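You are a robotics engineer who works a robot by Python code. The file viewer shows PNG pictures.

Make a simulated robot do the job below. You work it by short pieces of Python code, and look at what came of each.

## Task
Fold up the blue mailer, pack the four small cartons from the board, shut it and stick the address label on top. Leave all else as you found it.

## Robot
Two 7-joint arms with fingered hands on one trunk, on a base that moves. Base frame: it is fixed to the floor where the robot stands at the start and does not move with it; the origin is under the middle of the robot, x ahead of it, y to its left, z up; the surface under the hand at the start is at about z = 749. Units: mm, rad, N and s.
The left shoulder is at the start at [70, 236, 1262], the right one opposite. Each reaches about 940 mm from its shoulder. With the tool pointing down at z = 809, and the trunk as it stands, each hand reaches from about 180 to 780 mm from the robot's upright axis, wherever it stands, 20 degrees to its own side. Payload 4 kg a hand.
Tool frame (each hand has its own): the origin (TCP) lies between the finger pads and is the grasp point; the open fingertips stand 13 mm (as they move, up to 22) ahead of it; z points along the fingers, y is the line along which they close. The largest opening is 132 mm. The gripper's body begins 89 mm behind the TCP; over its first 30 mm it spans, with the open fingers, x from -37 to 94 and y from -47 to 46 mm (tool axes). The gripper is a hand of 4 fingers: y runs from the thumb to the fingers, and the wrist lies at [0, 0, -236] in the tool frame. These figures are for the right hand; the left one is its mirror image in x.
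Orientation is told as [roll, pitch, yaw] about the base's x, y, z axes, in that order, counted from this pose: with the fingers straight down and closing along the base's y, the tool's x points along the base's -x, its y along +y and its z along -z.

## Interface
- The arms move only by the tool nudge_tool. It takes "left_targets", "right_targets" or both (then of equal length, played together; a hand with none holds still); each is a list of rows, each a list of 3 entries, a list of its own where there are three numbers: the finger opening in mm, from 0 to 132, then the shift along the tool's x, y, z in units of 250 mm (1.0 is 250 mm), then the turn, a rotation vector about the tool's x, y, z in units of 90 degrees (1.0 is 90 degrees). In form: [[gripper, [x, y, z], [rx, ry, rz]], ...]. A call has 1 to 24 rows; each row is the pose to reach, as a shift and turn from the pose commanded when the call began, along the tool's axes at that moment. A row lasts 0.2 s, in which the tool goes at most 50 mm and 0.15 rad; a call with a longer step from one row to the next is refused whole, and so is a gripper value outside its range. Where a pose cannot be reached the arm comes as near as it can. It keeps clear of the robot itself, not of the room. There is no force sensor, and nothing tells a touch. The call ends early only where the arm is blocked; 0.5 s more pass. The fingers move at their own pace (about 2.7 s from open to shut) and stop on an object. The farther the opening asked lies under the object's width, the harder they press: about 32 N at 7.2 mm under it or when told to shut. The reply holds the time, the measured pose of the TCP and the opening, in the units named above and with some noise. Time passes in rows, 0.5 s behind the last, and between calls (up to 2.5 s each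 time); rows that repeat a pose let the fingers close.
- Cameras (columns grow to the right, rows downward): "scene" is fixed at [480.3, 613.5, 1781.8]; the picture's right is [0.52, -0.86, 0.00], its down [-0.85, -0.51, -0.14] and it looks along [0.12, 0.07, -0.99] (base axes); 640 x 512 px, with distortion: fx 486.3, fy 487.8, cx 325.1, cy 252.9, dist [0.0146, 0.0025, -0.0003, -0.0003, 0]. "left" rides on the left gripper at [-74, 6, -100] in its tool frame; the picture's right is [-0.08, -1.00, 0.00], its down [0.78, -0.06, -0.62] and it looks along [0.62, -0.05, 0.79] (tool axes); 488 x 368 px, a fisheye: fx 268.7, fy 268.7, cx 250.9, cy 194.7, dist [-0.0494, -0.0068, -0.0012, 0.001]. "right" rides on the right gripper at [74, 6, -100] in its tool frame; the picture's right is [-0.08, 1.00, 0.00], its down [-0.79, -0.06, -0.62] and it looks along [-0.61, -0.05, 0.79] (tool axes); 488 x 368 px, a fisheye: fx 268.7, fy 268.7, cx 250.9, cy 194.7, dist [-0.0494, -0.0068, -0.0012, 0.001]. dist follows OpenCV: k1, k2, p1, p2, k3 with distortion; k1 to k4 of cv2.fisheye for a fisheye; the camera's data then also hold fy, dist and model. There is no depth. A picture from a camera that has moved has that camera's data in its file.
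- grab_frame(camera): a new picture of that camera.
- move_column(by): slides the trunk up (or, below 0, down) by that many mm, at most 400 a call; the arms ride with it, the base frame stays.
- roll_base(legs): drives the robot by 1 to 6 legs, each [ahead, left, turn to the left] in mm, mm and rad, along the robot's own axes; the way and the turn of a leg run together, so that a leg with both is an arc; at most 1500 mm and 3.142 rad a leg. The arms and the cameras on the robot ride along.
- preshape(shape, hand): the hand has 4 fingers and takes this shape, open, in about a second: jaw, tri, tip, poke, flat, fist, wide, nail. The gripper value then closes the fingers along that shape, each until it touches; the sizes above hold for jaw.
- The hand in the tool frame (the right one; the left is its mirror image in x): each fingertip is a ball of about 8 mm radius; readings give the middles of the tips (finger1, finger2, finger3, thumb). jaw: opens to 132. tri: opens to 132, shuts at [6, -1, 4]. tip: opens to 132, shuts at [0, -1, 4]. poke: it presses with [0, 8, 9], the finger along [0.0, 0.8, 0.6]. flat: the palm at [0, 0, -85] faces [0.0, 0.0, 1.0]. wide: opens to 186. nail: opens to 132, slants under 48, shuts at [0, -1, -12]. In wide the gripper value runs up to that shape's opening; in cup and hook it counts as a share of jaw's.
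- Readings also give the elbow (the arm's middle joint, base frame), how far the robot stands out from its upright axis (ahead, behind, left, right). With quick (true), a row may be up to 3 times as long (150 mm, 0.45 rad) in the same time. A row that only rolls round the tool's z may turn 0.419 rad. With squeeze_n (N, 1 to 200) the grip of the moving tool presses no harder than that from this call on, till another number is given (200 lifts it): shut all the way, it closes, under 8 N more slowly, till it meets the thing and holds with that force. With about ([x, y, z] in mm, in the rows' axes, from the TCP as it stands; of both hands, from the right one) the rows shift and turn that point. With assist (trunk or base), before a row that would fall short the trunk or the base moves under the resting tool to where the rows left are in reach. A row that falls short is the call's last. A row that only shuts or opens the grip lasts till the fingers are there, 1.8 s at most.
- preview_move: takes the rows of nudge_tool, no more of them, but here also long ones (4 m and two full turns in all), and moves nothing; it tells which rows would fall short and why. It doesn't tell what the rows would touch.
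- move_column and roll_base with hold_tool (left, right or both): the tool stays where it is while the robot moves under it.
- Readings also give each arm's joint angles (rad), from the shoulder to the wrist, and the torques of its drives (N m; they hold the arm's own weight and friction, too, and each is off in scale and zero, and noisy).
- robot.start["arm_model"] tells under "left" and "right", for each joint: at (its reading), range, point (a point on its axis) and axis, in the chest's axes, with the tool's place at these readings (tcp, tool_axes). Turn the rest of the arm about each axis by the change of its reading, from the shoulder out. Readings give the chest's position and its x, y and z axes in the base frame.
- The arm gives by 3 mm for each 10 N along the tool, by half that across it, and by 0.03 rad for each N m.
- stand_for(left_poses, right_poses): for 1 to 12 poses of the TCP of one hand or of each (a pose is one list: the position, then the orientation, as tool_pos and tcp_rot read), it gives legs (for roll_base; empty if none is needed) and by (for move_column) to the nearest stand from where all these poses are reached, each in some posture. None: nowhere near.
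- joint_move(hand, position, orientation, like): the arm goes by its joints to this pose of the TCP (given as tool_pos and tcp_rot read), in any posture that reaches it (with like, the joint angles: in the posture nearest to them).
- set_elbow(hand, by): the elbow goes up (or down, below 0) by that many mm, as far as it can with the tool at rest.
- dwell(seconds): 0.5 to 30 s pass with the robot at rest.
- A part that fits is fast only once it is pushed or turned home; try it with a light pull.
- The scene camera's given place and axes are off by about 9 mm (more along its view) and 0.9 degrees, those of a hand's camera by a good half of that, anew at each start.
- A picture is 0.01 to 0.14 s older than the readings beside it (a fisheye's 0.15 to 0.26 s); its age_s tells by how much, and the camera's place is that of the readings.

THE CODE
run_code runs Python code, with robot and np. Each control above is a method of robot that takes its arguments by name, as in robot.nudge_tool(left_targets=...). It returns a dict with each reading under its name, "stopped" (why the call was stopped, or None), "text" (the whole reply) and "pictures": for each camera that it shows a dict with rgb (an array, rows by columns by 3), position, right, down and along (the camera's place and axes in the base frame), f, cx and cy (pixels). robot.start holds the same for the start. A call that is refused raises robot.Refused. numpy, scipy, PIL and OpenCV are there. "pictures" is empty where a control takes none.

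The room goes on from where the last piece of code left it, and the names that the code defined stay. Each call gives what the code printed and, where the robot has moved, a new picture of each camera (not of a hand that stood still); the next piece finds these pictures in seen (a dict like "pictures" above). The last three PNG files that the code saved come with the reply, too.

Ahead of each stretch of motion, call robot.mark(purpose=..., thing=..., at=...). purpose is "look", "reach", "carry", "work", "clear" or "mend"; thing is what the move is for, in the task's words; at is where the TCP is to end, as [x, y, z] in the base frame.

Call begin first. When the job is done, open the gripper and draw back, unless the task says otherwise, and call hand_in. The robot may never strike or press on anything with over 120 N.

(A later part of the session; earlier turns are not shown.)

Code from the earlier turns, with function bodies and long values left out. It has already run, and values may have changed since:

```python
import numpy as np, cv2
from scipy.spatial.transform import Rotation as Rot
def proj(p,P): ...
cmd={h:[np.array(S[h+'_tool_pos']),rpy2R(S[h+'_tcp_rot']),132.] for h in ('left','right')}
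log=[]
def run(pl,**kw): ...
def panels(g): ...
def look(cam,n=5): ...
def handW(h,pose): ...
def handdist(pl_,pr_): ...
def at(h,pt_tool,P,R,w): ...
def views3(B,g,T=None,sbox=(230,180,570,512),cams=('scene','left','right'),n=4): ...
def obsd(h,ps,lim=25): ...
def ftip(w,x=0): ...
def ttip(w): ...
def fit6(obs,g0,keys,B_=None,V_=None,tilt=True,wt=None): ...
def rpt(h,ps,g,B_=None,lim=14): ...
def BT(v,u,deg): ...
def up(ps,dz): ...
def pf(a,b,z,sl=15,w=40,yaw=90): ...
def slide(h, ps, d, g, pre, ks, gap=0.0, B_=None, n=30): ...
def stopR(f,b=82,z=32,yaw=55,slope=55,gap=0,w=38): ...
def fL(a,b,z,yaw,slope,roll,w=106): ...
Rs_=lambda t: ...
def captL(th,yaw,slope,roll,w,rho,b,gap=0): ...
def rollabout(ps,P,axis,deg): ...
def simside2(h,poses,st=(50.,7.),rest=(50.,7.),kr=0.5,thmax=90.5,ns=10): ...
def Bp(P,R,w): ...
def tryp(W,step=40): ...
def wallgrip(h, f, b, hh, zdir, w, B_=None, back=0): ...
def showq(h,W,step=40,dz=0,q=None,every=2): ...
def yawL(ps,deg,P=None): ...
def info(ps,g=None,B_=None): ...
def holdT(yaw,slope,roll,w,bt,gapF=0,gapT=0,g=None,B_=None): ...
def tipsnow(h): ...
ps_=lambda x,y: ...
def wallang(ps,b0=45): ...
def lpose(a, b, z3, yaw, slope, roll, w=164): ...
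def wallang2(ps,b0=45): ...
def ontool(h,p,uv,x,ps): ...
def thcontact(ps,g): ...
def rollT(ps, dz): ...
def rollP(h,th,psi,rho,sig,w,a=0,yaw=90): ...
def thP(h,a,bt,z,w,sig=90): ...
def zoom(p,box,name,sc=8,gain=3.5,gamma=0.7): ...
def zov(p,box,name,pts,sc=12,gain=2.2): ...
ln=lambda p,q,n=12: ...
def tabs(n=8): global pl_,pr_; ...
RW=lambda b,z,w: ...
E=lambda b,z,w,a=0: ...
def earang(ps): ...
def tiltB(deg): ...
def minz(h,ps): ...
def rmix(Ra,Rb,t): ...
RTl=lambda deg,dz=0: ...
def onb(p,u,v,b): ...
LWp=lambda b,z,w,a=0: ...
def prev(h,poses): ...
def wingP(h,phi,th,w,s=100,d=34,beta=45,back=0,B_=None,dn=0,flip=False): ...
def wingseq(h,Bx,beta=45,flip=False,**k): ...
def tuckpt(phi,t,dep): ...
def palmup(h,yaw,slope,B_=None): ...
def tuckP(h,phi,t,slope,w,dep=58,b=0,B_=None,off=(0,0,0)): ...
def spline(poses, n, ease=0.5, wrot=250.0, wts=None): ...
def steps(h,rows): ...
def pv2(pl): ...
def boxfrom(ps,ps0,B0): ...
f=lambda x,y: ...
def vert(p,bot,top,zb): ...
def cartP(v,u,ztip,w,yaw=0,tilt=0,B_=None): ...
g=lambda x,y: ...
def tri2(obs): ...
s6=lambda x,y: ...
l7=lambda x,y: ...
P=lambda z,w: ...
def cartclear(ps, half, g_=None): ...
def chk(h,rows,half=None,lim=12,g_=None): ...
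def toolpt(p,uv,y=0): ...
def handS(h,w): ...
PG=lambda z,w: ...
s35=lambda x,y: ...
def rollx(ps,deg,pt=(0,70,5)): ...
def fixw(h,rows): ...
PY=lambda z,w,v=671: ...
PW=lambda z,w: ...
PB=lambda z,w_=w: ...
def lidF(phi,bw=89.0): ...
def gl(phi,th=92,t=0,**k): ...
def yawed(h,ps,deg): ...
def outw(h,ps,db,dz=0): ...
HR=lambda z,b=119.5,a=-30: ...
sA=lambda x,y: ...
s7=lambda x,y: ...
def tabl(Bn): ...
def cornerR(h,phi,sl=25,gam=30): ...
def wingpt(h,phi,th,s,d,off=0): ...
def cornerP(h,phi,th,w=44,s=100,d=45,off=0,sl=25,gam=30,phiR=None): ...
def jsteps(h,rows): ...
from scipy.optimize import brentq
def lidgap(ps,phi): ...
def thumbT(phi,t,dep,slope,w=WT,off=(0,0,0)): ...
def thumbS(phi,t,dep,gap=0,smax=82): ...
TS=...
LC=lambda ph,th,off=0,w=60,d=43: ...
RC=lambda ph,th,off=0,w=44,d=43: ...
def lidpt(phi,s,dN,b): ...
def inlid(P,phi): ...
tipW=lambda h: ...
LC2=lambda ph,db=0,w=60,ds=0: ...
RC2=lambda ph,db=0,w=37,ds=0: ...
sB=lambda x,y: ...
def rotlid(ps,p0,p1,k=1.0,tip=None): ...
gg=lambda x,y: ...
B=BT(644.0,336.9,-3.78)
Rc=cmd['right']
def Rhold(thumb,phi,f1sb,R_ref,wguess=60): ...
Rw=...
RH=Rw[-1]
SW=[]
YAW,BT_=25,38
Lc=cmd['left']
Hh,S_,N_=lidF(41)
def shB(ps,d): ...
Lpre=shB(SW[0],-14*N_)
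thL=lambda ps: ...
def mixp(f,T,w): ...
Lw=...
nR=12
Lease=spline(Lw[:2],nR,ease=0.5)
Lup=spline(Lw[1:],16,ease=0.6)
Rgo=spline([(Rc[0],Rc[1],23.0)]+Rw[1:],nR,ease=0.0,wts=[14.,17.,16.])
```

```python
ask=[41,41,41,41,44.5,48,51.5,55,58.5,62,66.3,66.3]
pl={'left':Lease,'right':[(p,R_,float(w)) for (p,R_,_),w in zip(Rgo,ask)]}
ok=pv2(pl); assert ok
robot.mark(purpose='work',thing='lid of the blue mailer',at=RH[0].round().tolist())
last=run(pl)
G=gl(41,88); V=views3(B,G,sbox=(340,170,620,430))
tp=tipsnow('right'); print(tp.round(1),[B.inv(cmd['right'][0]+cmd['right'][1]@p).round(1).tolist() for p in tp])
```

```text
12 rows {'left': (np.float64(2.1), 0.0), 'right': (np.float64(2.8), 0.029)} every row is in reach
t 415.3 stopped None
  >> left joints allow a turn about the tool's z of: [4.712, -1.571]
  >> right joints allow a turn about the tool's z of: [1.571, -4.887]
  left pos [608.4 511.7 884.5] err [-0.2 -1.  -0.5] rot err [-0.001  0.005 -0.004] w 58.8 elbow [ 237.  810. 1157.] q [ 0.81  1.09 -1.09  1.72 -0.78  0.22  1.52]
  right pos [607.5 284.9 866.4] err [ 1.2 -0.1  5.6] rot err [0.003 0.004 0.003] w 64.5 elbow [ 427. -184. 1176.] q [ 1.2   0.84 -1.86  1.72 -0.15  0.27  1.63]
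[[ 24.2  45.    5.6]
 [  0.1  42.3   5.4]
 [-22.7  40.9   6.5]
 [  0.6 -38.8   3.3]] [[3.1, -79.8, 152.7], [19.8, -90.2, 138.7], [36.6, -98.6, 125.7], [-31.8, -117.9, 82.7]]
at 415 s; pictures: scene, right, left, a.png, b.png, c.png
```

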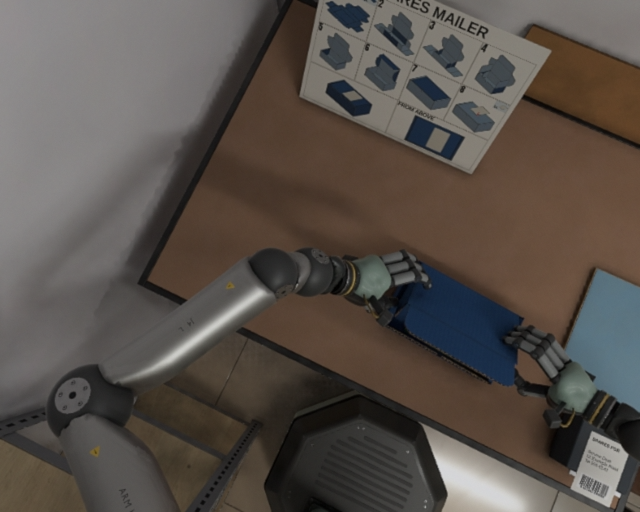

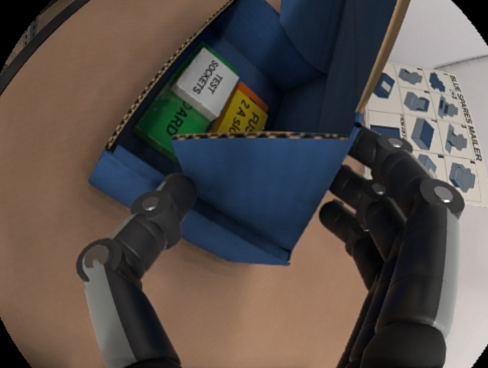

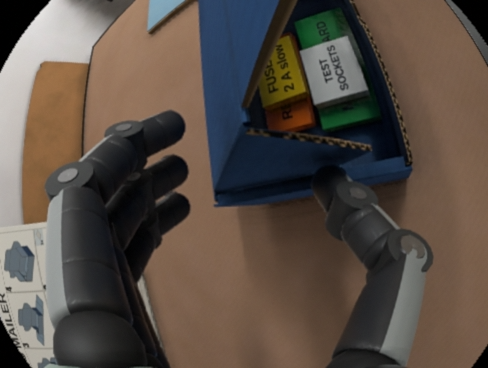

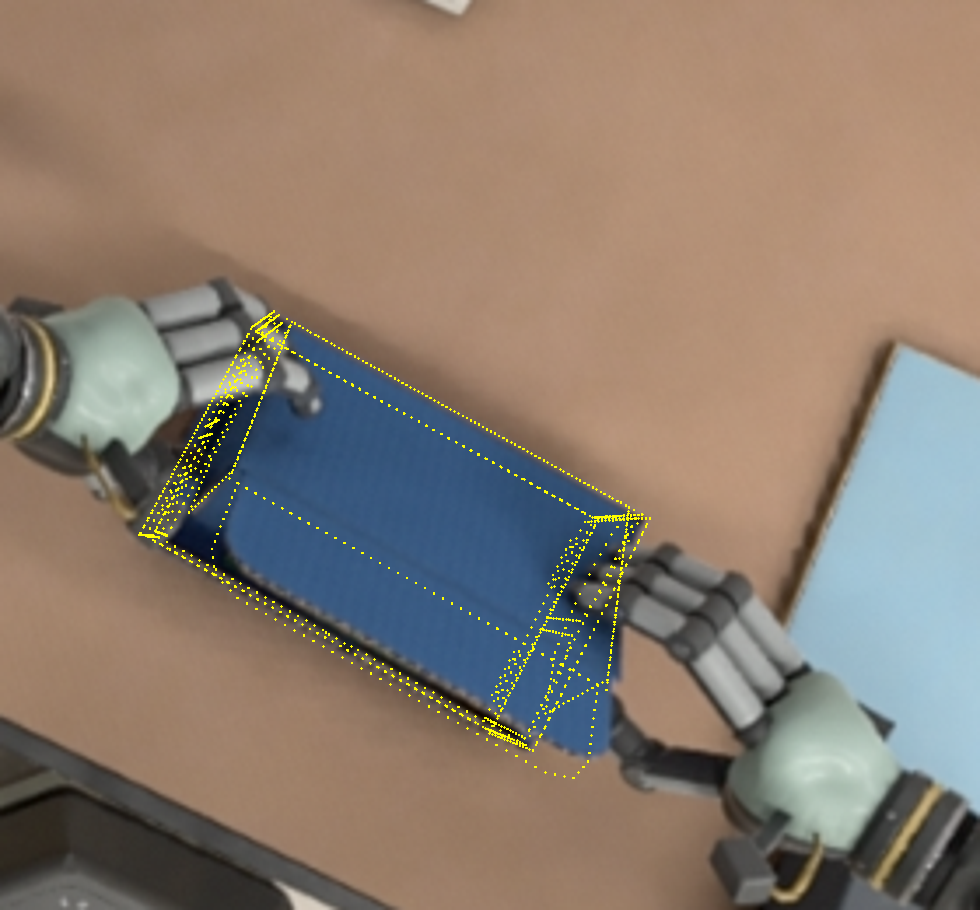

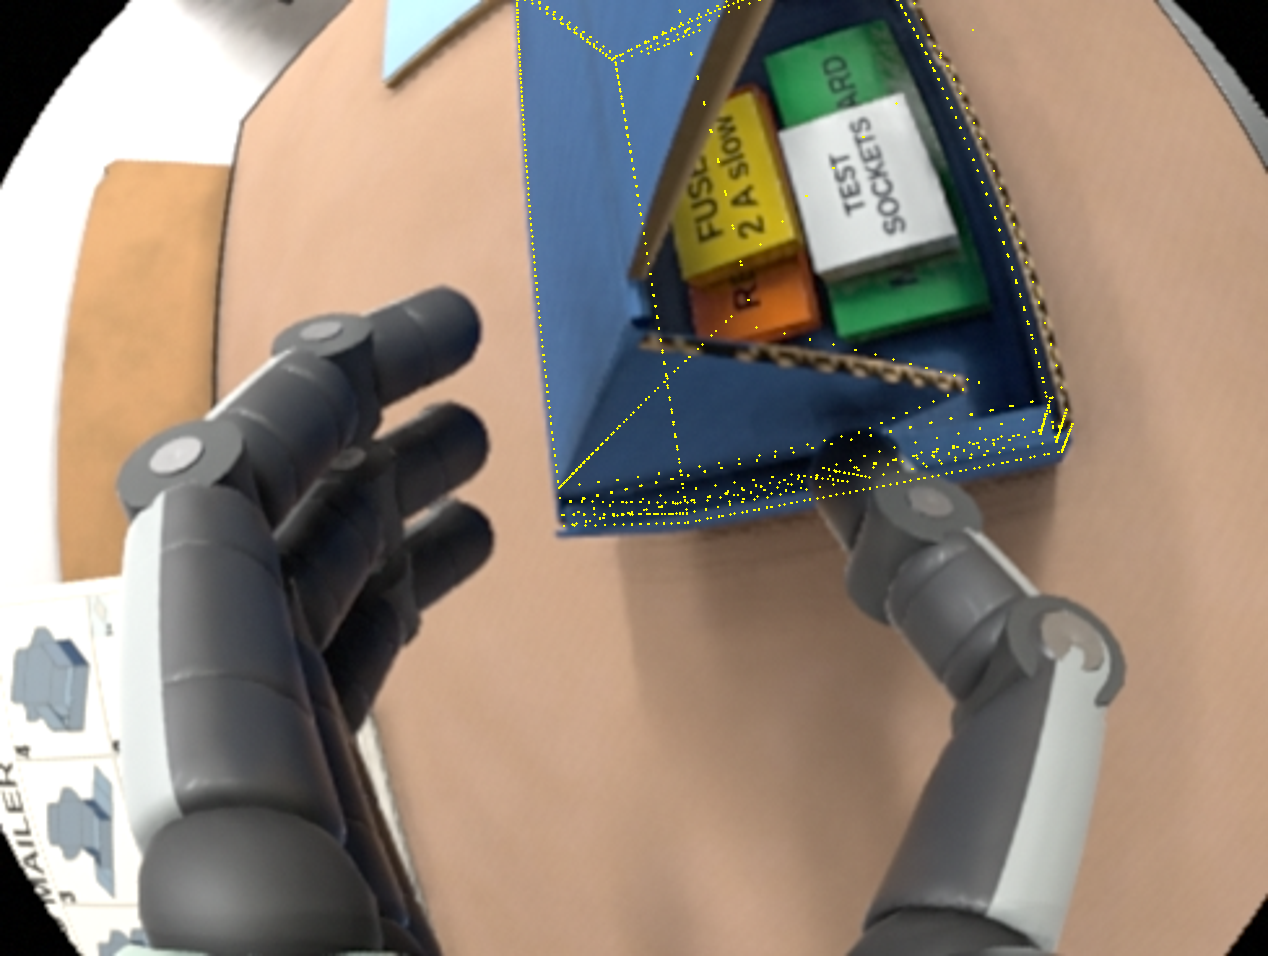

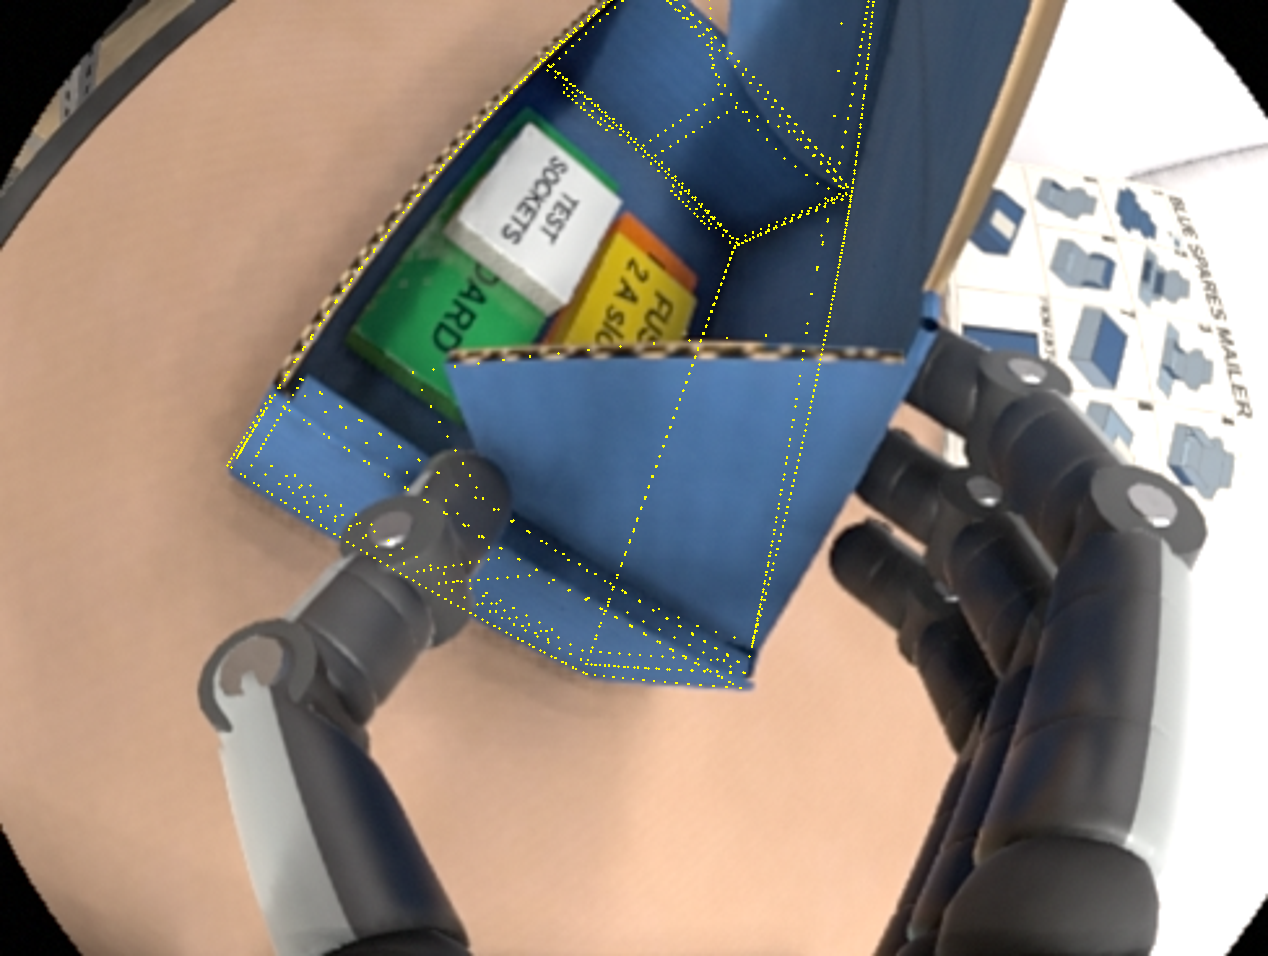

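```python
obs=[('scene','oL',0,sB(141,537)-.5),
('right','oR',2,gg(753,687)),('right','oR',0,gg(230,468)),('right','wR',5,gg(447,357)),('right','wR',6,gg(905,357)),
('left','oL',2,gg(557,535)),('left','wL',5,gg(963,386)),('left','wL',6,gg(641,342))]
G2,B2=fit6(obs,G,['l','wL','wR'],tilt=False); print(tabl(B2))
V=views3(B2,G2,sbox=(340,170,620,430))
print(last['text'][:1500])
```

```text
{'b': 89.0, 'f': 89.5, 'efR': 89, 'ebR': 89, 'efL': 90, 'ebL': 90, 'l': 45.1, 'oR': 89, 'sR': 92, 'iR': 88, 'wL': 87.4, 'oL': 90, 'sL': 90, 'iL': 90, 'wR': 87.6, 't': 0} shift [0.8 1.6 0. ] rot [-0.   -0.    0.27] 
res [-1.8 -2.  -3.1 -1.3  1.3 -1.5  4.   2.  -2.4 -1.2  2.7 -1.   0.  -0.  -1.1 -2.2]
(array([644.9, 338.4, 749.3]), np.float64(-3.51))
time_s: 415.3
left_tool_pos: [608.4, 511.7, 884.5]
left_tcp_rot: [0.713, -0.506, -2.182]
left_width: 58.8
left_shape: wide
left_fingertips: [[-23.4, 37.7, 5.4], [-0.9, 37.5, 5.8], [23.1, 38.1, 5.7], [-0.2, -39.3, 3.4]]
left_joint angles: [0.81, 1.086, -1.087, 1.719, -0.777, 0.225, 1.525]
left_joint torques: [19.82, 5.88, 10.23, 3.34, 1.46, 0.64, -0.08]
left_elbow: [237.4, 810.3, 1157.0]
right_tool_pos: [607.5, 284.9, 866.4]
right_tcp_rot: [0.962, 0.537, -0.442]
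right_width: 64.5
right_shape: wide
right_fingertips: [[22.1, 45.1, 5.5], [0.0, 41.8, 5.3], [-22.5, 41.2, 6.3], [-1.2, -39.0, 3.0]]
right_joint angles: [1.204, 0.841, -1.859, 1.723, -0.154, 0.274, 1.634]
right_joint torques: [11.92, 1.68, 3.76, 1.73, -0.5, -0.6, 0.05]
right_elbow: [427.3, -184.4, 1175.5]
left joints allow a turn about the tool's z of: [4.712, -1.571]
right joints allow a turn about the tool's z of: [1.571, -4.887]
trunk travel left (down, up): [-753.0, 187.0]
robot x, y, heading: [74.8, 265.4, 0.103]
stands out: [617.0, 288.0, 608.0, 553.0]
chest position: [80.5, 261.3, 1274.4]
chest axes: [[0.995, 0.1, -0.0021], [-0.1, 0.995, -0.0001], [0.0021, 0.0003, 1.0]]
at 415 s; pictures: a.png, b.png, c.png
```

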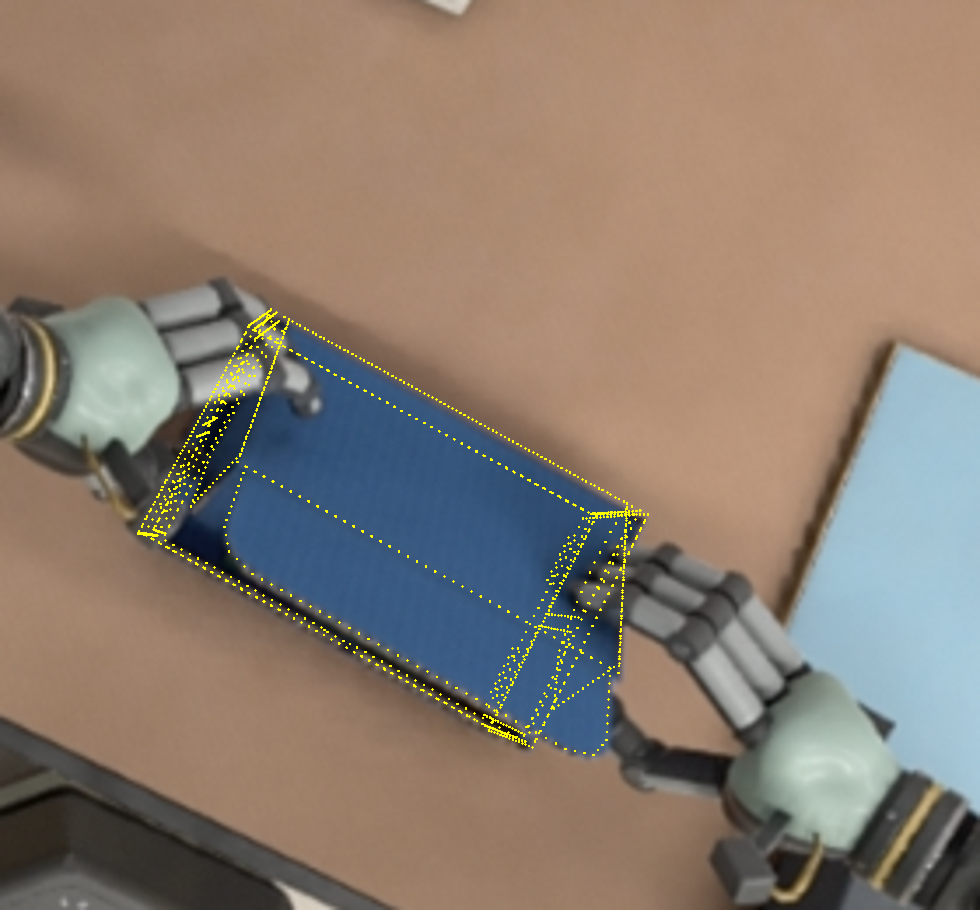

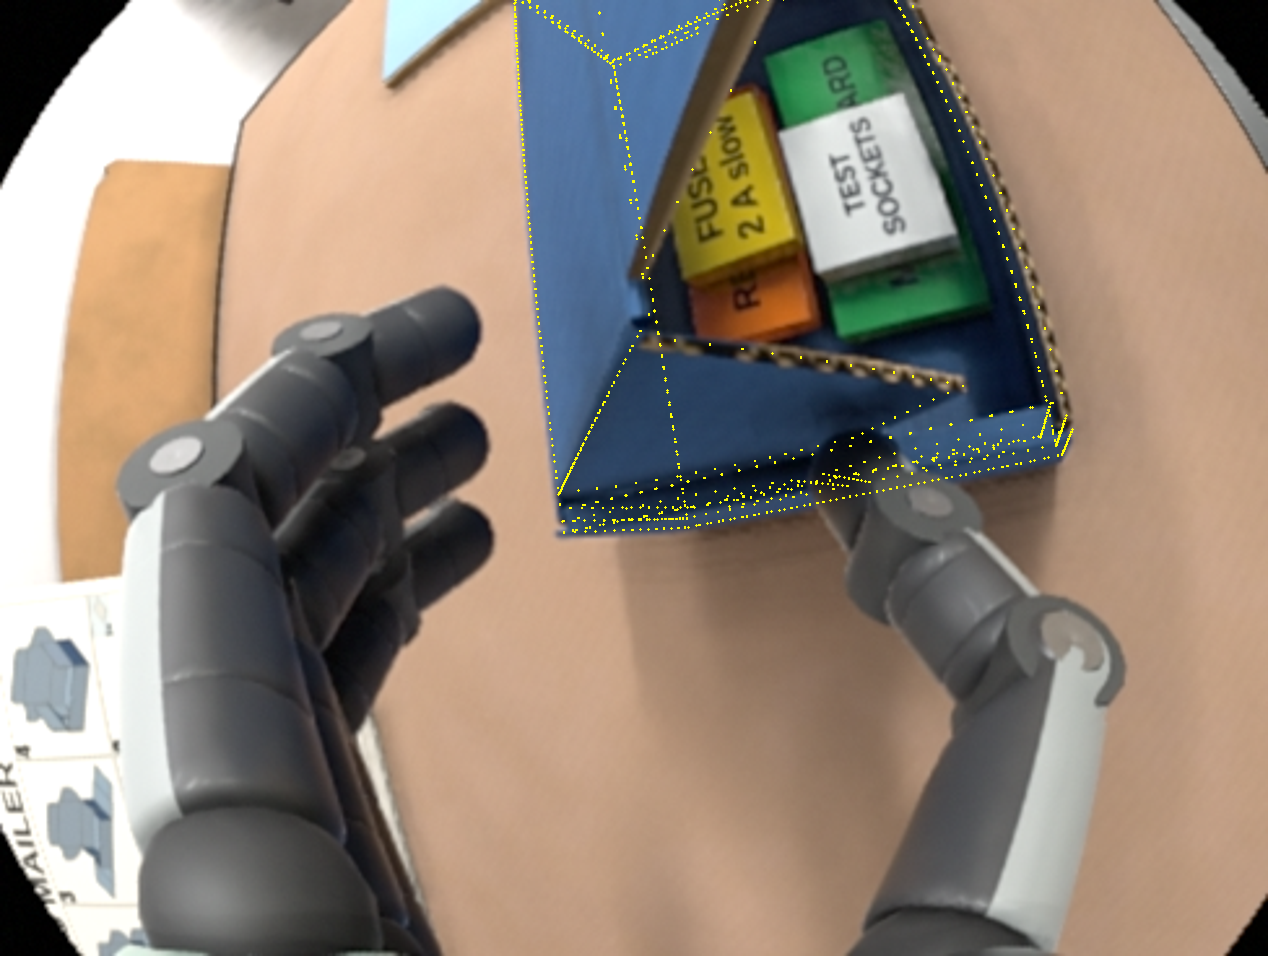

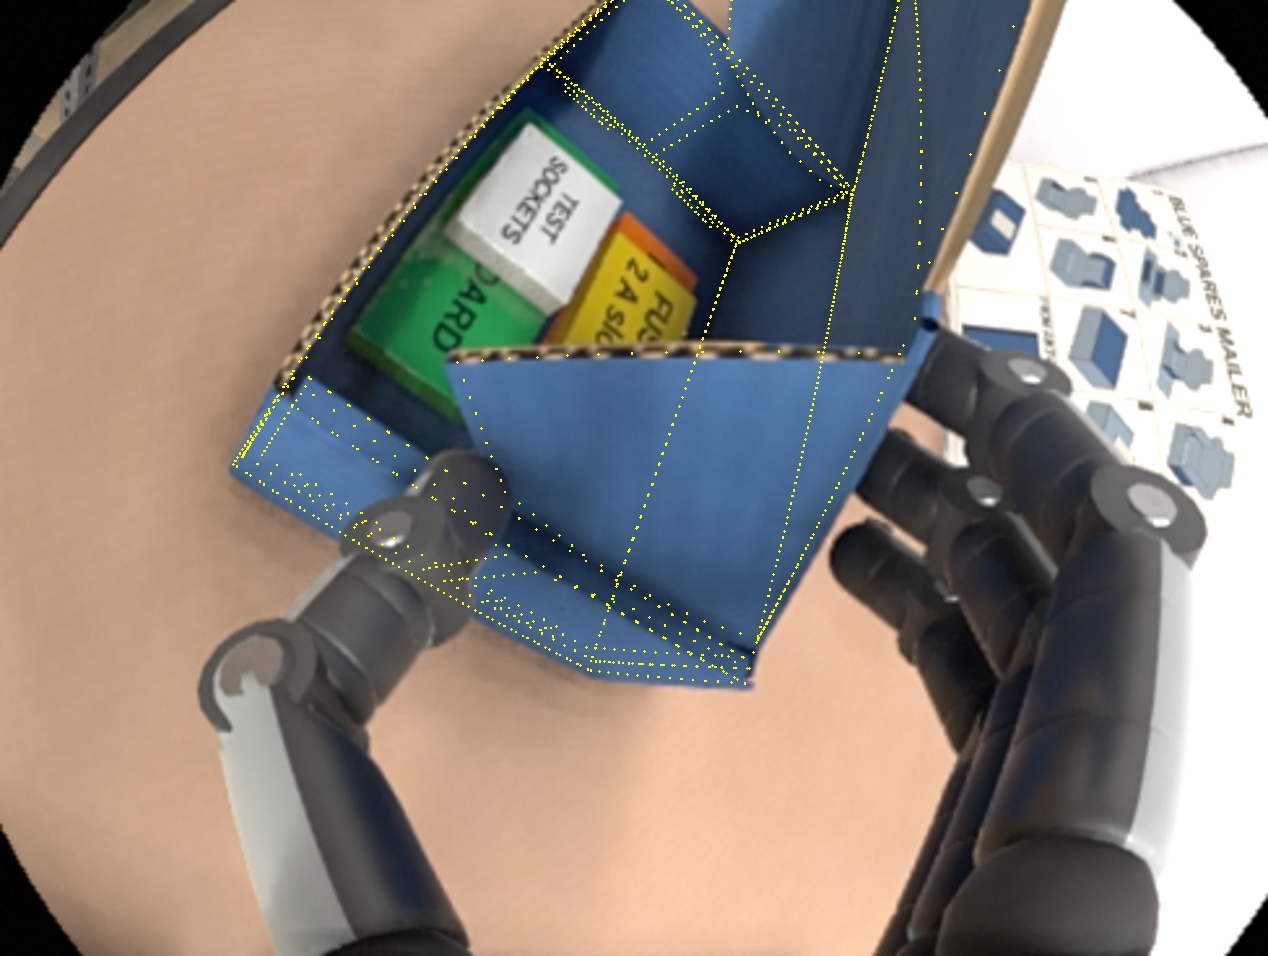

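```python
pR=look('right',8); pL=look('left',8)
zoom(pR,(120,150,310,280),'a.png',6,1.8)
zoom(pL,(200,110,420,220),'b.png',6,2.6)
for r in log[-3:]: print(r['right_joint torques'],r['right_fingertips'],r['right_tool_pos'],r['chest position'])
```

```text
[17.2, 0.03, 7.29, 2.96, 1.23, 0.64, 0.33] [[22.6, 16.2, 3.9], [-0.1, 15.0, 4.2], [-23.2, 14.2, 3.3], [0.4, -18.4, 0.5]] [638.2, 288.8, 896.9] [81.5, 262.7, 1270.7]
[15.85, 0.13, 6.69, 3.92, 1.24, 0.49, 0.36] [[23.0, 17.0, 5.9], [0.0, 15.6, 5.3], [-23.1, 16.7, 5.1], [-0.5, -24.5, 3.3]] [618.8, 288.7, 880.8] [81.8, 262.4, 1273.7]
[11.92, 1.68, 3.76, 1.73, -0.5, -0.6, 0.05] [[22.1, 45.1, 5.5], [0.0, 41.8, 5.3], [-22.5, 41.2, 6.3], [-1.2, -39.0, 3.0]] [607.5, 284.9, 866.4] [80.5, 261.3, 1274.4]
at 415 s; pictures: a.png, b.png
```

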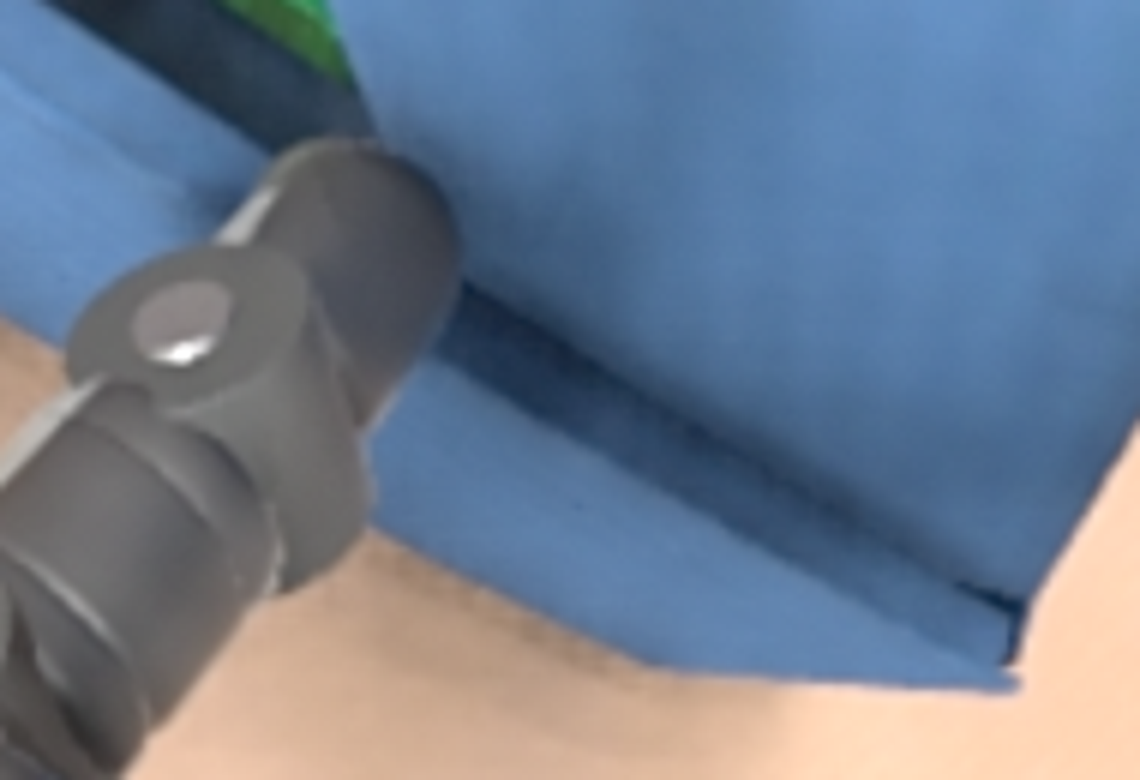

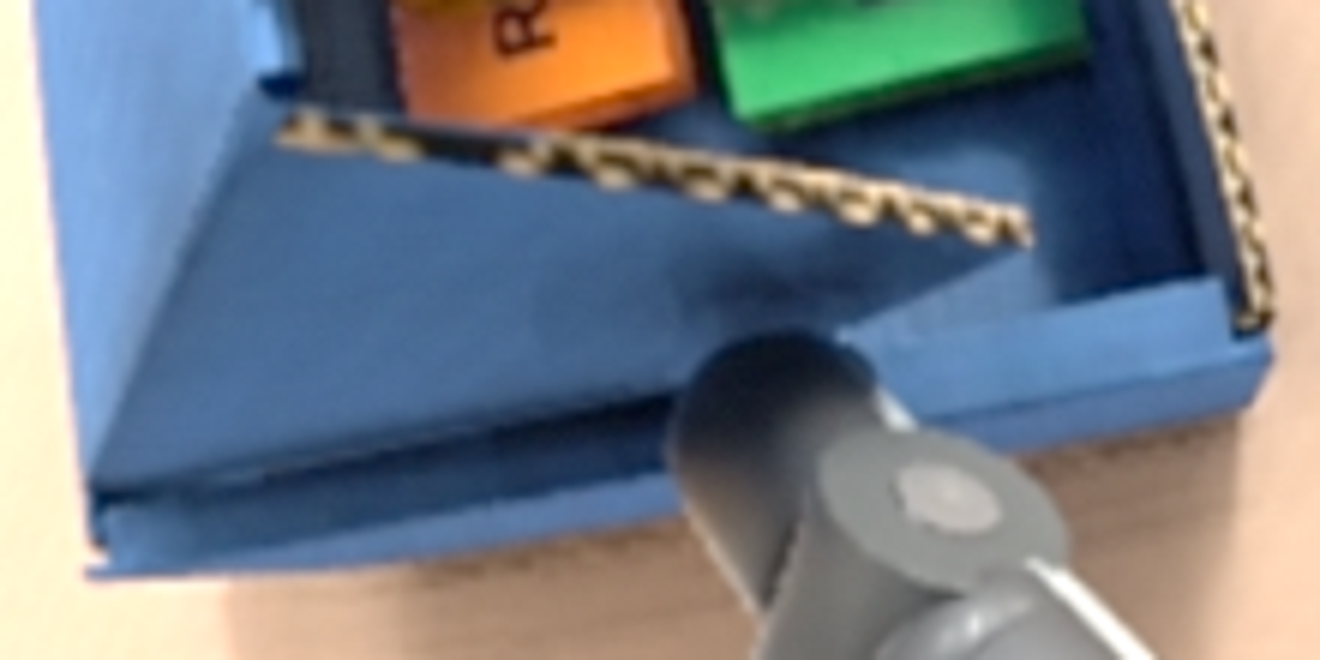

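```python
B=BT(644.6,338.0,-3.55); G=gl(46,87.6)
def sweepP(ph,t_,dep,tt=None,gap=0,smax=77):
    global YAW,BT_
    tt=t_ if tt is None else tt
    YAW=float(np.interp(tt,[0,45,100],[25,25,15])); BT_=float(np.interp(tt,[0,45,100],[38,38,20]))
    return thumbS(ph,t_,dep,gap=gap,smax=smax)
S1=[sweepP(46,t_,dep)[0] for t_,dep in ((0,61),(12,60.5),(24,60),(36,59.5),(48,59))]
Hh,S_,N_=lidF(46); Lpre=shB(S1[0],-12*N_); Lc=cmd['left']
Lw=[Lc,mixp(0.15,(-30,141,145),64),mixp(0.45,(-38,136,203),70),mixp(0.8,(-50,90,240),76),Lpre]
Lup=spline(Lw,14,ease=0.5)
Lsw=spline([Lpre]+S1,16,ease=0.3)
for i,ps in enumerate(Lup): print(i,thL(ps).round(),rpt('left',ps,G,lim=16),obsd('left',ps,40))
for i,ps in enumerate(Lsw): print(i,thL(ps).round(),handdist(ps,cmd['right']))
rows=fixw('left',Lup)+Lsw
ok=pv2({'left':rows}); print(ok,[r[2] for r in rows])
jsteps('left',rows[::2])
```

```text
0 [-30. 129. 118.] thtip/wL:11 
1 [-29. 136. 129.]  
2 [-30. 141. 142.]  
3 [-31. 142. 158.]  
4 [-34. 140. 178.]  
5 [-37. 138. 196.]  
6 [-40. 132. 211.]  
7 [-44. 119. 225.]  
8 [-48. 102. 236.] thtip/t:16 
9 [-50.  87. 240.]  
10 [-51.  72. 241.]  
11 [-51.  59. 240.] thtip/t:16 
12 [-51.  47. 238.] thtip/t:14 
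13 [-51.  38. 235.] thtip/t:12 
0 [-54.  38. 233.] ('f1tip', 'f1', 99)
1 [-56.  38. 230.] ('f1tip', 'f1', 97)
2 [-59.  38. 228.] ('f1tip', 'f1', 95)
3 [-61.  38. 225.] ('f1tip', 'f1', 93)
4 [-65.  38. 222.] ('f1tip', 'f1', 91)
5 [-68.  38. 219.] ('f1tip', 'f1', 88)
6 [-71.  38. 216.] ('f1tip', 'f1', 86)
7 [-73.  38. 212.] ('f1tip', 'f1', 84)
8 [-76.  38. 209.] ('f1tip', 'f1', 82)
9 [-78.  38. 205.] ('f1tip', 'f1', 79)
10 [-80.  38. 201.] ('f1tip', 'f1', 77)
11 [-81.  38. 197.] ('f1tip', 'f1', 75)
12 [-82.  38. 193.] ('f1tip', 'f1', 72)
13 [-83.  38. 189.] ('f1tip', 'f1', 70)
14 [-83.  37. 186.] ('f1tip', 'f1', 68)
15 [-84.  37. 183.] ('f1tip', 'f1tip', 66)
30 rows {'left': (np.float64(20.7), 0.074)} every row is in reach
True [60.0, 60.0, 63.673821345982226, 63.673821345982226, 67.18463979341723, 67.18463979341723, 71.01142887073226, 71.01142887073226, 76.0, 76.0, 76.0, 76.0, 76.0, 76.0, 76.0, 76.0, 76.0, 76.0, 76.0, 76.0, 76.0, 76.0, 76.0, 76.0, 76.0, 76.0, 76.0, 76.0, 76.0, 76.0]
0 [ 0.83  1.09 -1.09  1.72 -0.81  0.22  1.53] e0.000 dq0.03 elb [ 311.  784. 1163.]
1 [ 0.9   1.11 -1.08  1.76 -0.9   0.17  1.58] e0.000 dq0.10 elb [ 315.  787. 1177.]
2 [ 1.02  1.09 -1.07  1.84 -1.07  0.07  1.7 ] e0.000 dq0.17 elb [ 331.  783. 1192.]
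3 [ 1.16  1.01 -1.07  1.89 -1.28 -0.03  1.85] e0.000 dq0.20 elb [ 361.  768. 1206.]
4 [ 1.34  0.87 -1.18  1.93 -1.45 -0.1   2.07] e0.000 dq0.22 elb [ 408.  735. 1230.]
5 [ 1.53  0.74 -1.41  1.93 -1.44 -0.1   2.23] e0.000 dq0.23 elb [ 443.  700. 1270.]
6 [ 1.61  0.62 -1.52  1.89 -1.45 -0.1   2.33] e0.000 dq0.12 elb [ 466.  667. 1290.]
7 [ 1.62  0.58 -1.55  1.89 -1.45 -0.1   2.36] e0.000 dq0.04 elb [ 473.  654. 1293.]
8 [ 1.62  0.59 -1.55  1.9  -1.44 -0.11  2.37] e0.000 dq0.02 elb [ 472.  656. 1290.]
9 [ 1.61  0.6  -1.55  1.93 -1.44 -0.13  2.39] e0.000 dq0.02 elb [ 471.  658. 1287.]
10 [ 1.59  0.6  -1.56  1.95 -1.43 -0.14  2.4 ] e0.000 dq0.02 elb [ 470.  660. 1283.]
11 [ 1.58  0.61 -1.57  1.97 -1.42 -0.16  2.41] e0.000 dq0.02 elb [ 469.  662. 1279.]
12 [ 1.57  0.61 -1.58  1.98 -1.41 -0.17  2.42] e0.000 dq0.02 elb [ 468.  663. 1275.]
13 [ 1.55  0.61 -1.58  1.98 -1.4  -0.19  2.42] e0.000 dq0.02 elb [ 468.  663. 1270.]
14 [ 1.54  0.61 -1.59  1.98 -1.4  -0.21  2.42] e0.000 dq0.02 elb [ 468.  663. 1266.]
at 415 s; pictures: scene
```

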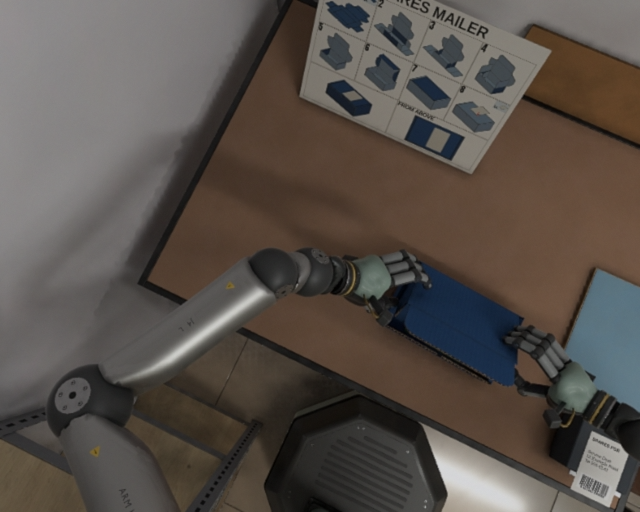

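```python
S1=[sweepP(46,t_,dep)[0] for t_,dep in ((0,62.5),(12,61.3),(24,60),(36,58.7),(48,57.5))]
Lpre=shB(S1[0],-12*N_); Lw=[Lc,mixp(0.15,(-30,141,145),64),mixp(0.45,(-38,136,203),70),mixp(0.8,(-50,90,241),76),Lpre]
Lup=fixw('left',spline(Lw,13,ease=0.5)); Lsw=spline([Lpre]+S1,15,ease=0.3)
assert pv2({'left':Lup+Lsw})
assert all(rpt('left',ps,G,lim=8)=='' for ps in Lup)
robot.mark(purpose='work',thing='tuck flap of the lid',at=Lsw[-1][0].round().tolist())
last=run({'left':Lup+Lsw})
G=gl(46,87.6,48); V=views3(B,G,sbox=(340,170,620,430))
print(last['right_fingertips'],last['left_fingertips'],last['right_tool_pos'])
```

```text
28 rows {'left': (np.float64(22.7), 0.08)} every row is in reach
t 421.9 stopped None
  >> left joints allow a turn about the tool's z of: [5.585, -0.524]
  left pos [571.8 410.1 948. ] err [ 1.2 -1.6  0.7] rot err [-0.     0.007 -0.004] w 76.8 elbow [ 411.  699. 1312.] q [ 1.72  0.58 -1.82  2.   -1.23 -0.13  2.48]
  right pos [608.6 287.4 866.5] err [2.3 2.4 5.7] rot err [ 0.01  -0.007 -0.001] w 63.8 elbow [ 427. -180. 1174.] q [ 1.22  0.84 -1.88  1.73 -0.13  0.27  1.64]
[[22.9, 40.5, 4.7], [0.1, 40.3, 5.1], [-22.8, 41.6, 5.0], [0.4, -38.9, 3.1]] [[-22.7, 45.6, 4.8], [0.0, 46.1, 5.4], [22.7, 45.4, 4.2], [-0.5, -48.3, 4.5]] [608.6, 287.4, 866.5]
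at 422 s; pictures: scene, left, a.png, b.png, c.png
```

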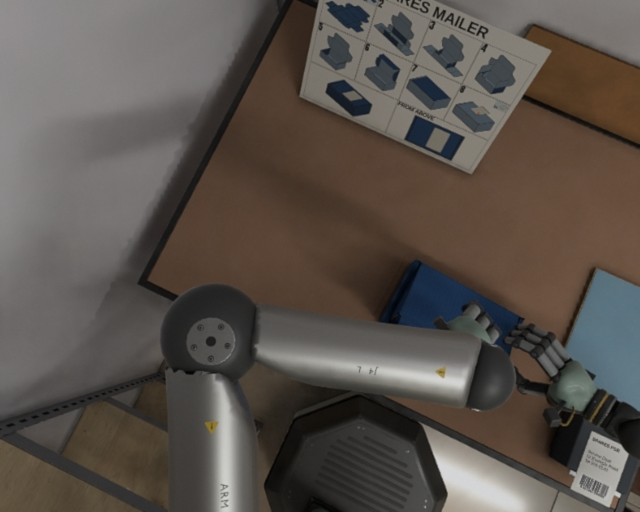

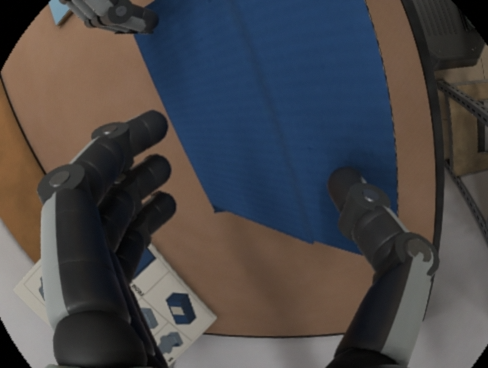

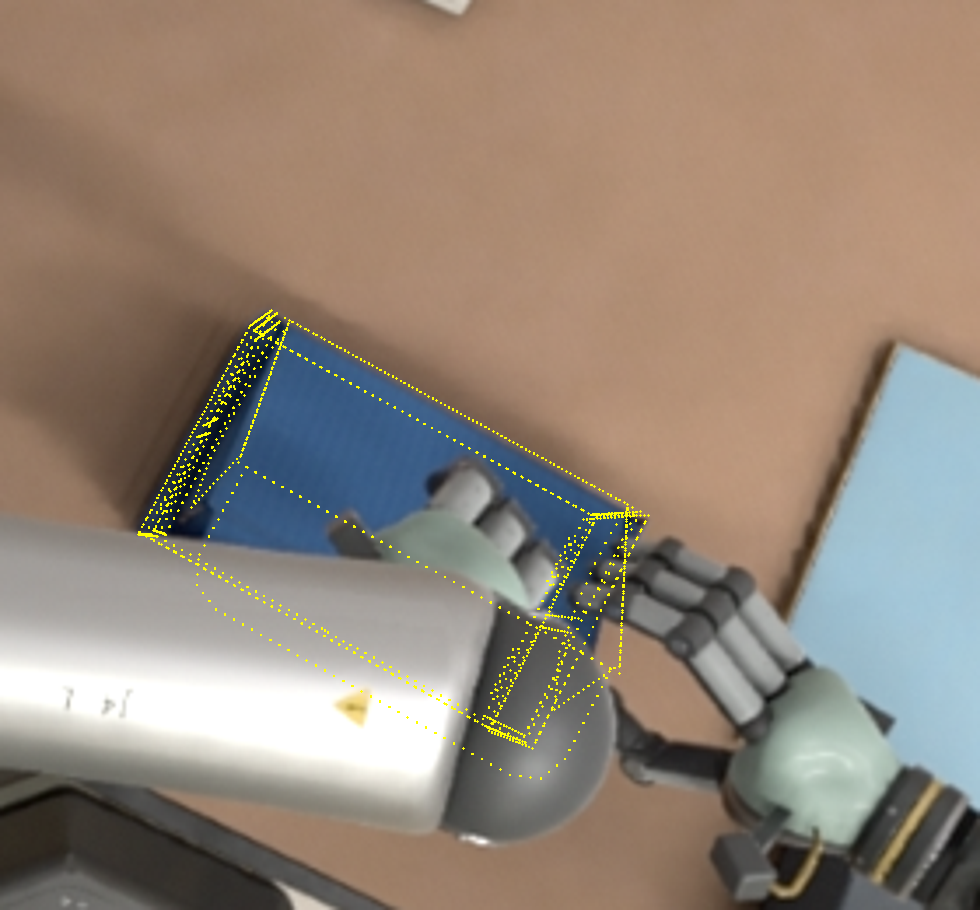

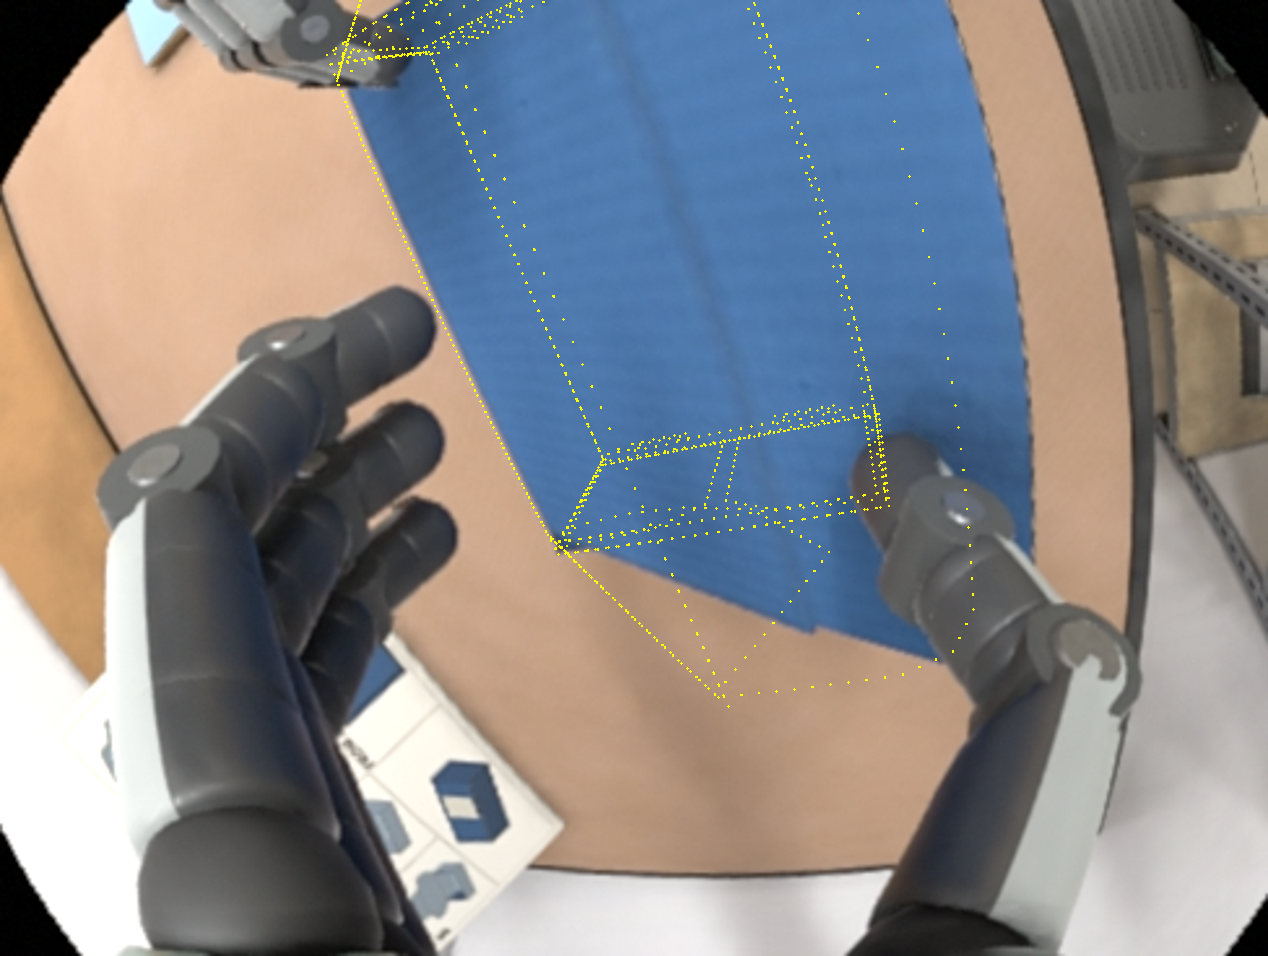

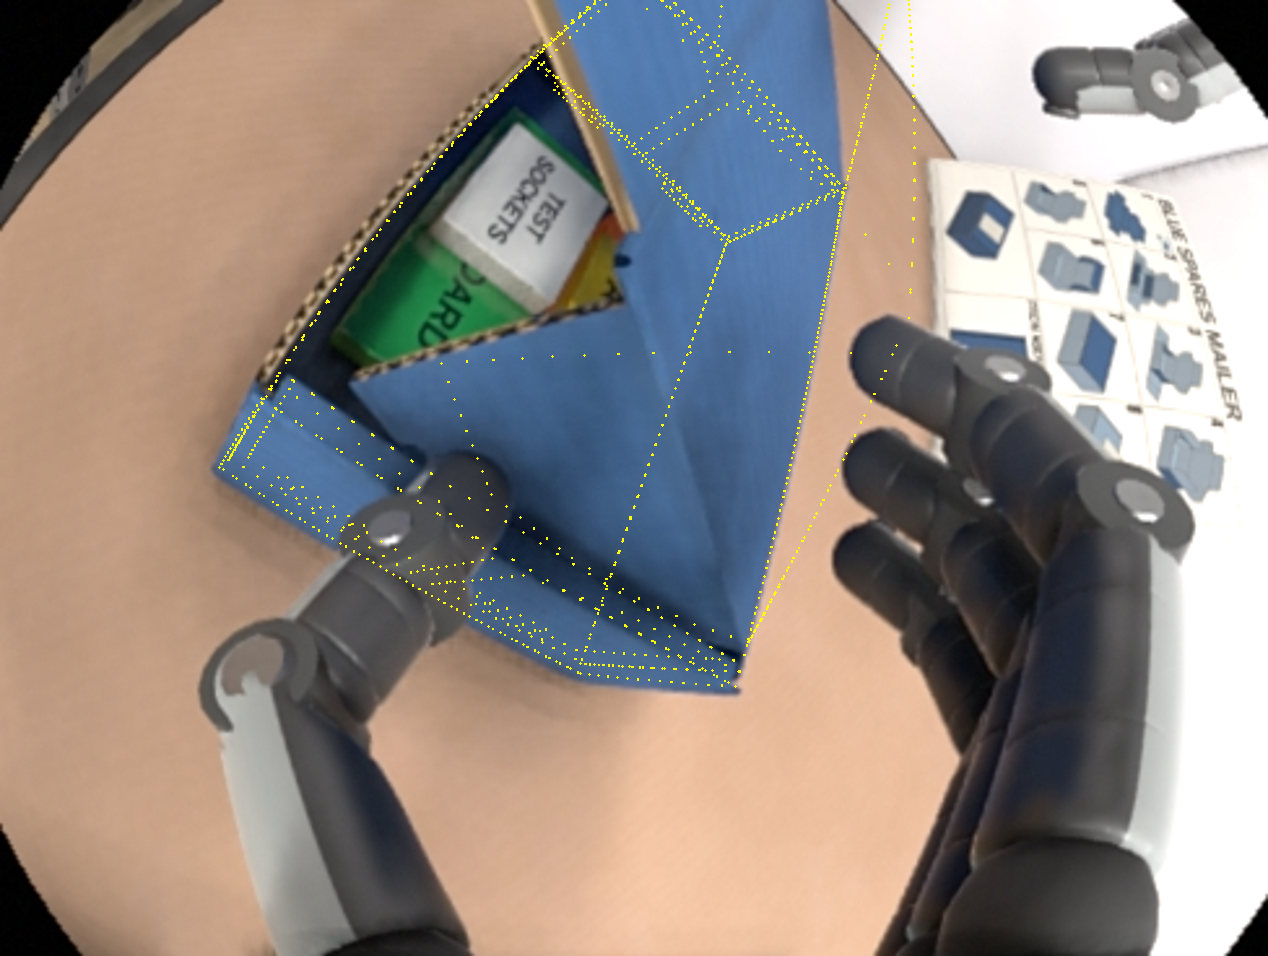

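```python
obs=[('scene','oL',0,sB(141,537)-.5),
('right','oR',2,gg(740,692)),('right','oR',0,gg(214,469)),('right','wR',5,gg(354,381)),('right','wR',6,gg(622,303)),
('left','oL',2,gg(555,552)),('left','l',2,gg(814,632))]
G2,B2=fit6(obs,G,['l','wR'],tilt=False); print(tabl(B2))
ph=91-G2['l']
def edge_res(t_):
    P=panels(dict(G2,t=t_))['t']; out=[]
    for cam,i,j,pts in (('left',4,5,[(1028,400),(990,140),(950,0)]),('right',0,7,[(630,215),(580,100),(540,0)])):
        E=np.array([B2.p(P[i]+(P[j]-P[i])*f) for f in np.linspace(0,1,200)]); uv=proj(V[cam],E)
        out+=[np.linalg.norm(uv-gg(*p),axis=1).min() for p in pts]
    return np.round(out,1)
for t_ in (0,2,4,6,8,12,16): print(t_,edge_res(t_))
print('phi',ph,'thumb in lid',inlid(cmd['left'][0]+cmd['left'][1]@np.array(ttip(76)),ph).round(1))
print(last['left_joint torques'],last['right_joint torques'])
```

```text
{'b': 89.0, 'f': 89.5, 'efR': 89, 'ebR': 89, 'efL': 90, 'ebL': 90, 'l': 59.6, 'oR': 89, 'sR': 92, 'iR': 88, 'wL': 87.6, 'oL': 90, 'sL': 90, 'iL': 90, 'wR': 91.2, 't': 48} shift [-1.3 -1.   0. ] rot [-0.   -0.   -0.33] 
res [-1.3 -0.8 -3.7 -1.1 -0.2 -1.3  1.3  0.8  0.2  1.   1.3  0.  -0.6 -1.6]
(array([643.3, 337.1, 749.3]), np.float64(-3.88))
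0 [0.2 0.9 1.4 7.4 3.9 2.7]
2 [1.5 0.9 0.7 7.7 6.2 6.7]
4 [ 2.7  2.3  1.7  8.   8.3 10.5]
6 [ 3.7  3.4  2.9  8.3 10.4 14.2]
8 [ 4.5  4.3  3.8  8.6 12.4 17.8]
12 [ 5.7  5.6  5.2  9.1 16.2 24.6]
16 [ 6.1  6.2  5.7  9.5 19.8 30.9]
phi 31.4 thumb in lid [187.9 -11.2  37. ]
[22.93, 0.51, 8.87, -0.21, 0.36, -0.24, -0.04] [9.7, 4.89, 0.75, 3.41, -1.96, -0.01, 0.31]
at 422 s; pictures: none, as the robot has not moved
```

```python
B=BT(643.6,337.3,-3.8); G=gl(31.4,88,0)
Rc=cmd['right']; Lc=cmd['left']
def Rhold2(thumb,F,R_ref):
    T=B.p(*thumb); F=B.p(F)
    w=brentq(lambda w:np.linalg.norm(np.array(ftip(w,23))-np.array(ttip(w)))-np.linalg.norm(F-T),5,150)
    d0=R_ref@(np.array(ftip(w,23))-np.array(ttip(w))); d1=F-T
    ax=np.cross(d0,d1); ang=np.arctan2(np.linalg.norm(ax),d0@d1); R_=Rot.from_rotvec(ax/np.linalg.norm(ax)*ang).as_matrix()@R_ref
    return at('right',ttip(w),T,R_,w),np.degrees(ang)
thR=lambda ps:B.inv(ps[0]+ps[1]@np.array(ttip(ps[2])))
print('cmd thumb',thR(Rc).round(1),'f1',B.inv(Rc[0]+Rc[1]@np.array(ftip(Rc[2],23))).round(1))
Ra,ang=Rhold2((-48,-124,92),lidpt(48,106,-11.3,-86),Rc[1]); print(ang,Ra[2])
Rin=shB(Ra,(0,17,-1)); Rdn=shB(Ra,(0,17,-11))
for nm,ps,ph in (('out',Ra,48),('in',Rin,47),('down',Rdn,42)):
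    print(nm,thR(ps).round(),[inlid(ps[0]+ps[1]@np.array(ftip(ps[2],x)),ph).round(1).tolist() for x in (23,0,-23)],inlid(B.p(thR(ps)),ph).round(1),rpt('right',ps,gl(ph,88),lim=8),obsd('right',ps,40))
n_,C_,r_=handW('right',Rdn)
for a,c,r in zip(n_,C_,r_):
    if a.startswith('th'): print(a,B.inv(c).round(),r)
```

```text
cmd thumb [ -33.5 -119.4   79. ] f1 [  2.  -82.4 149.7]
10.284553505808459 77.81328398550038
out [ -48. -124.   92.] [[106.0, -11.3, -86.0], [85.5, -12.9, -96.4], [65.1, -14.4, -106.8]] [  92.6   78.6 -124. ] f1tip/l:2 f3tip/wR:5 thtip/oR:8 thtip/sR:8 
in [ -48. -107.   91.] [[105.1, -12.5, -69.0], [84.6, -13.7, -79.4], [64.1, -14.9, -89.8]] [  93.2   77.7 -107. ] th/wR:2 f1tip/l:3 thtip/iR:7 thtip/sR:7 
down [ -48. -107.   81.] [[96.9, -14.1, -69.0], [76.4, -13.6, -79.4], [55.9, -13.0, -89.8]] [  93.    76.7 -107. ] th/iR:-2 th/sR:-2 th/oR:0 th/efR:1 th/wR:1 f3tip/l:4 
th [ -44. -181.  140.] 11.0
th [ -47. -174.  131.] 10.875
th [ -51. -168.  122.] 10.75
th [ -55. -161.  114.] 10.625
th [ -58. -154.  105.] 10.5
th [ -57. -147.  101.] 10.25
th [ -56. -141.   98.] 10.0
th [ -54. -134.   94.] 9.75
th [ -53. -127.   90.] 9.5
th [ -52. -122.   88.] 9.125
th [ -51. -117.   86.] 8.75
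th [ -49. -112.   83.] 8.375
thtip [ -48. -107.   81.] 8.0
at 422 s; pictures: none, as the robot has not moved
```

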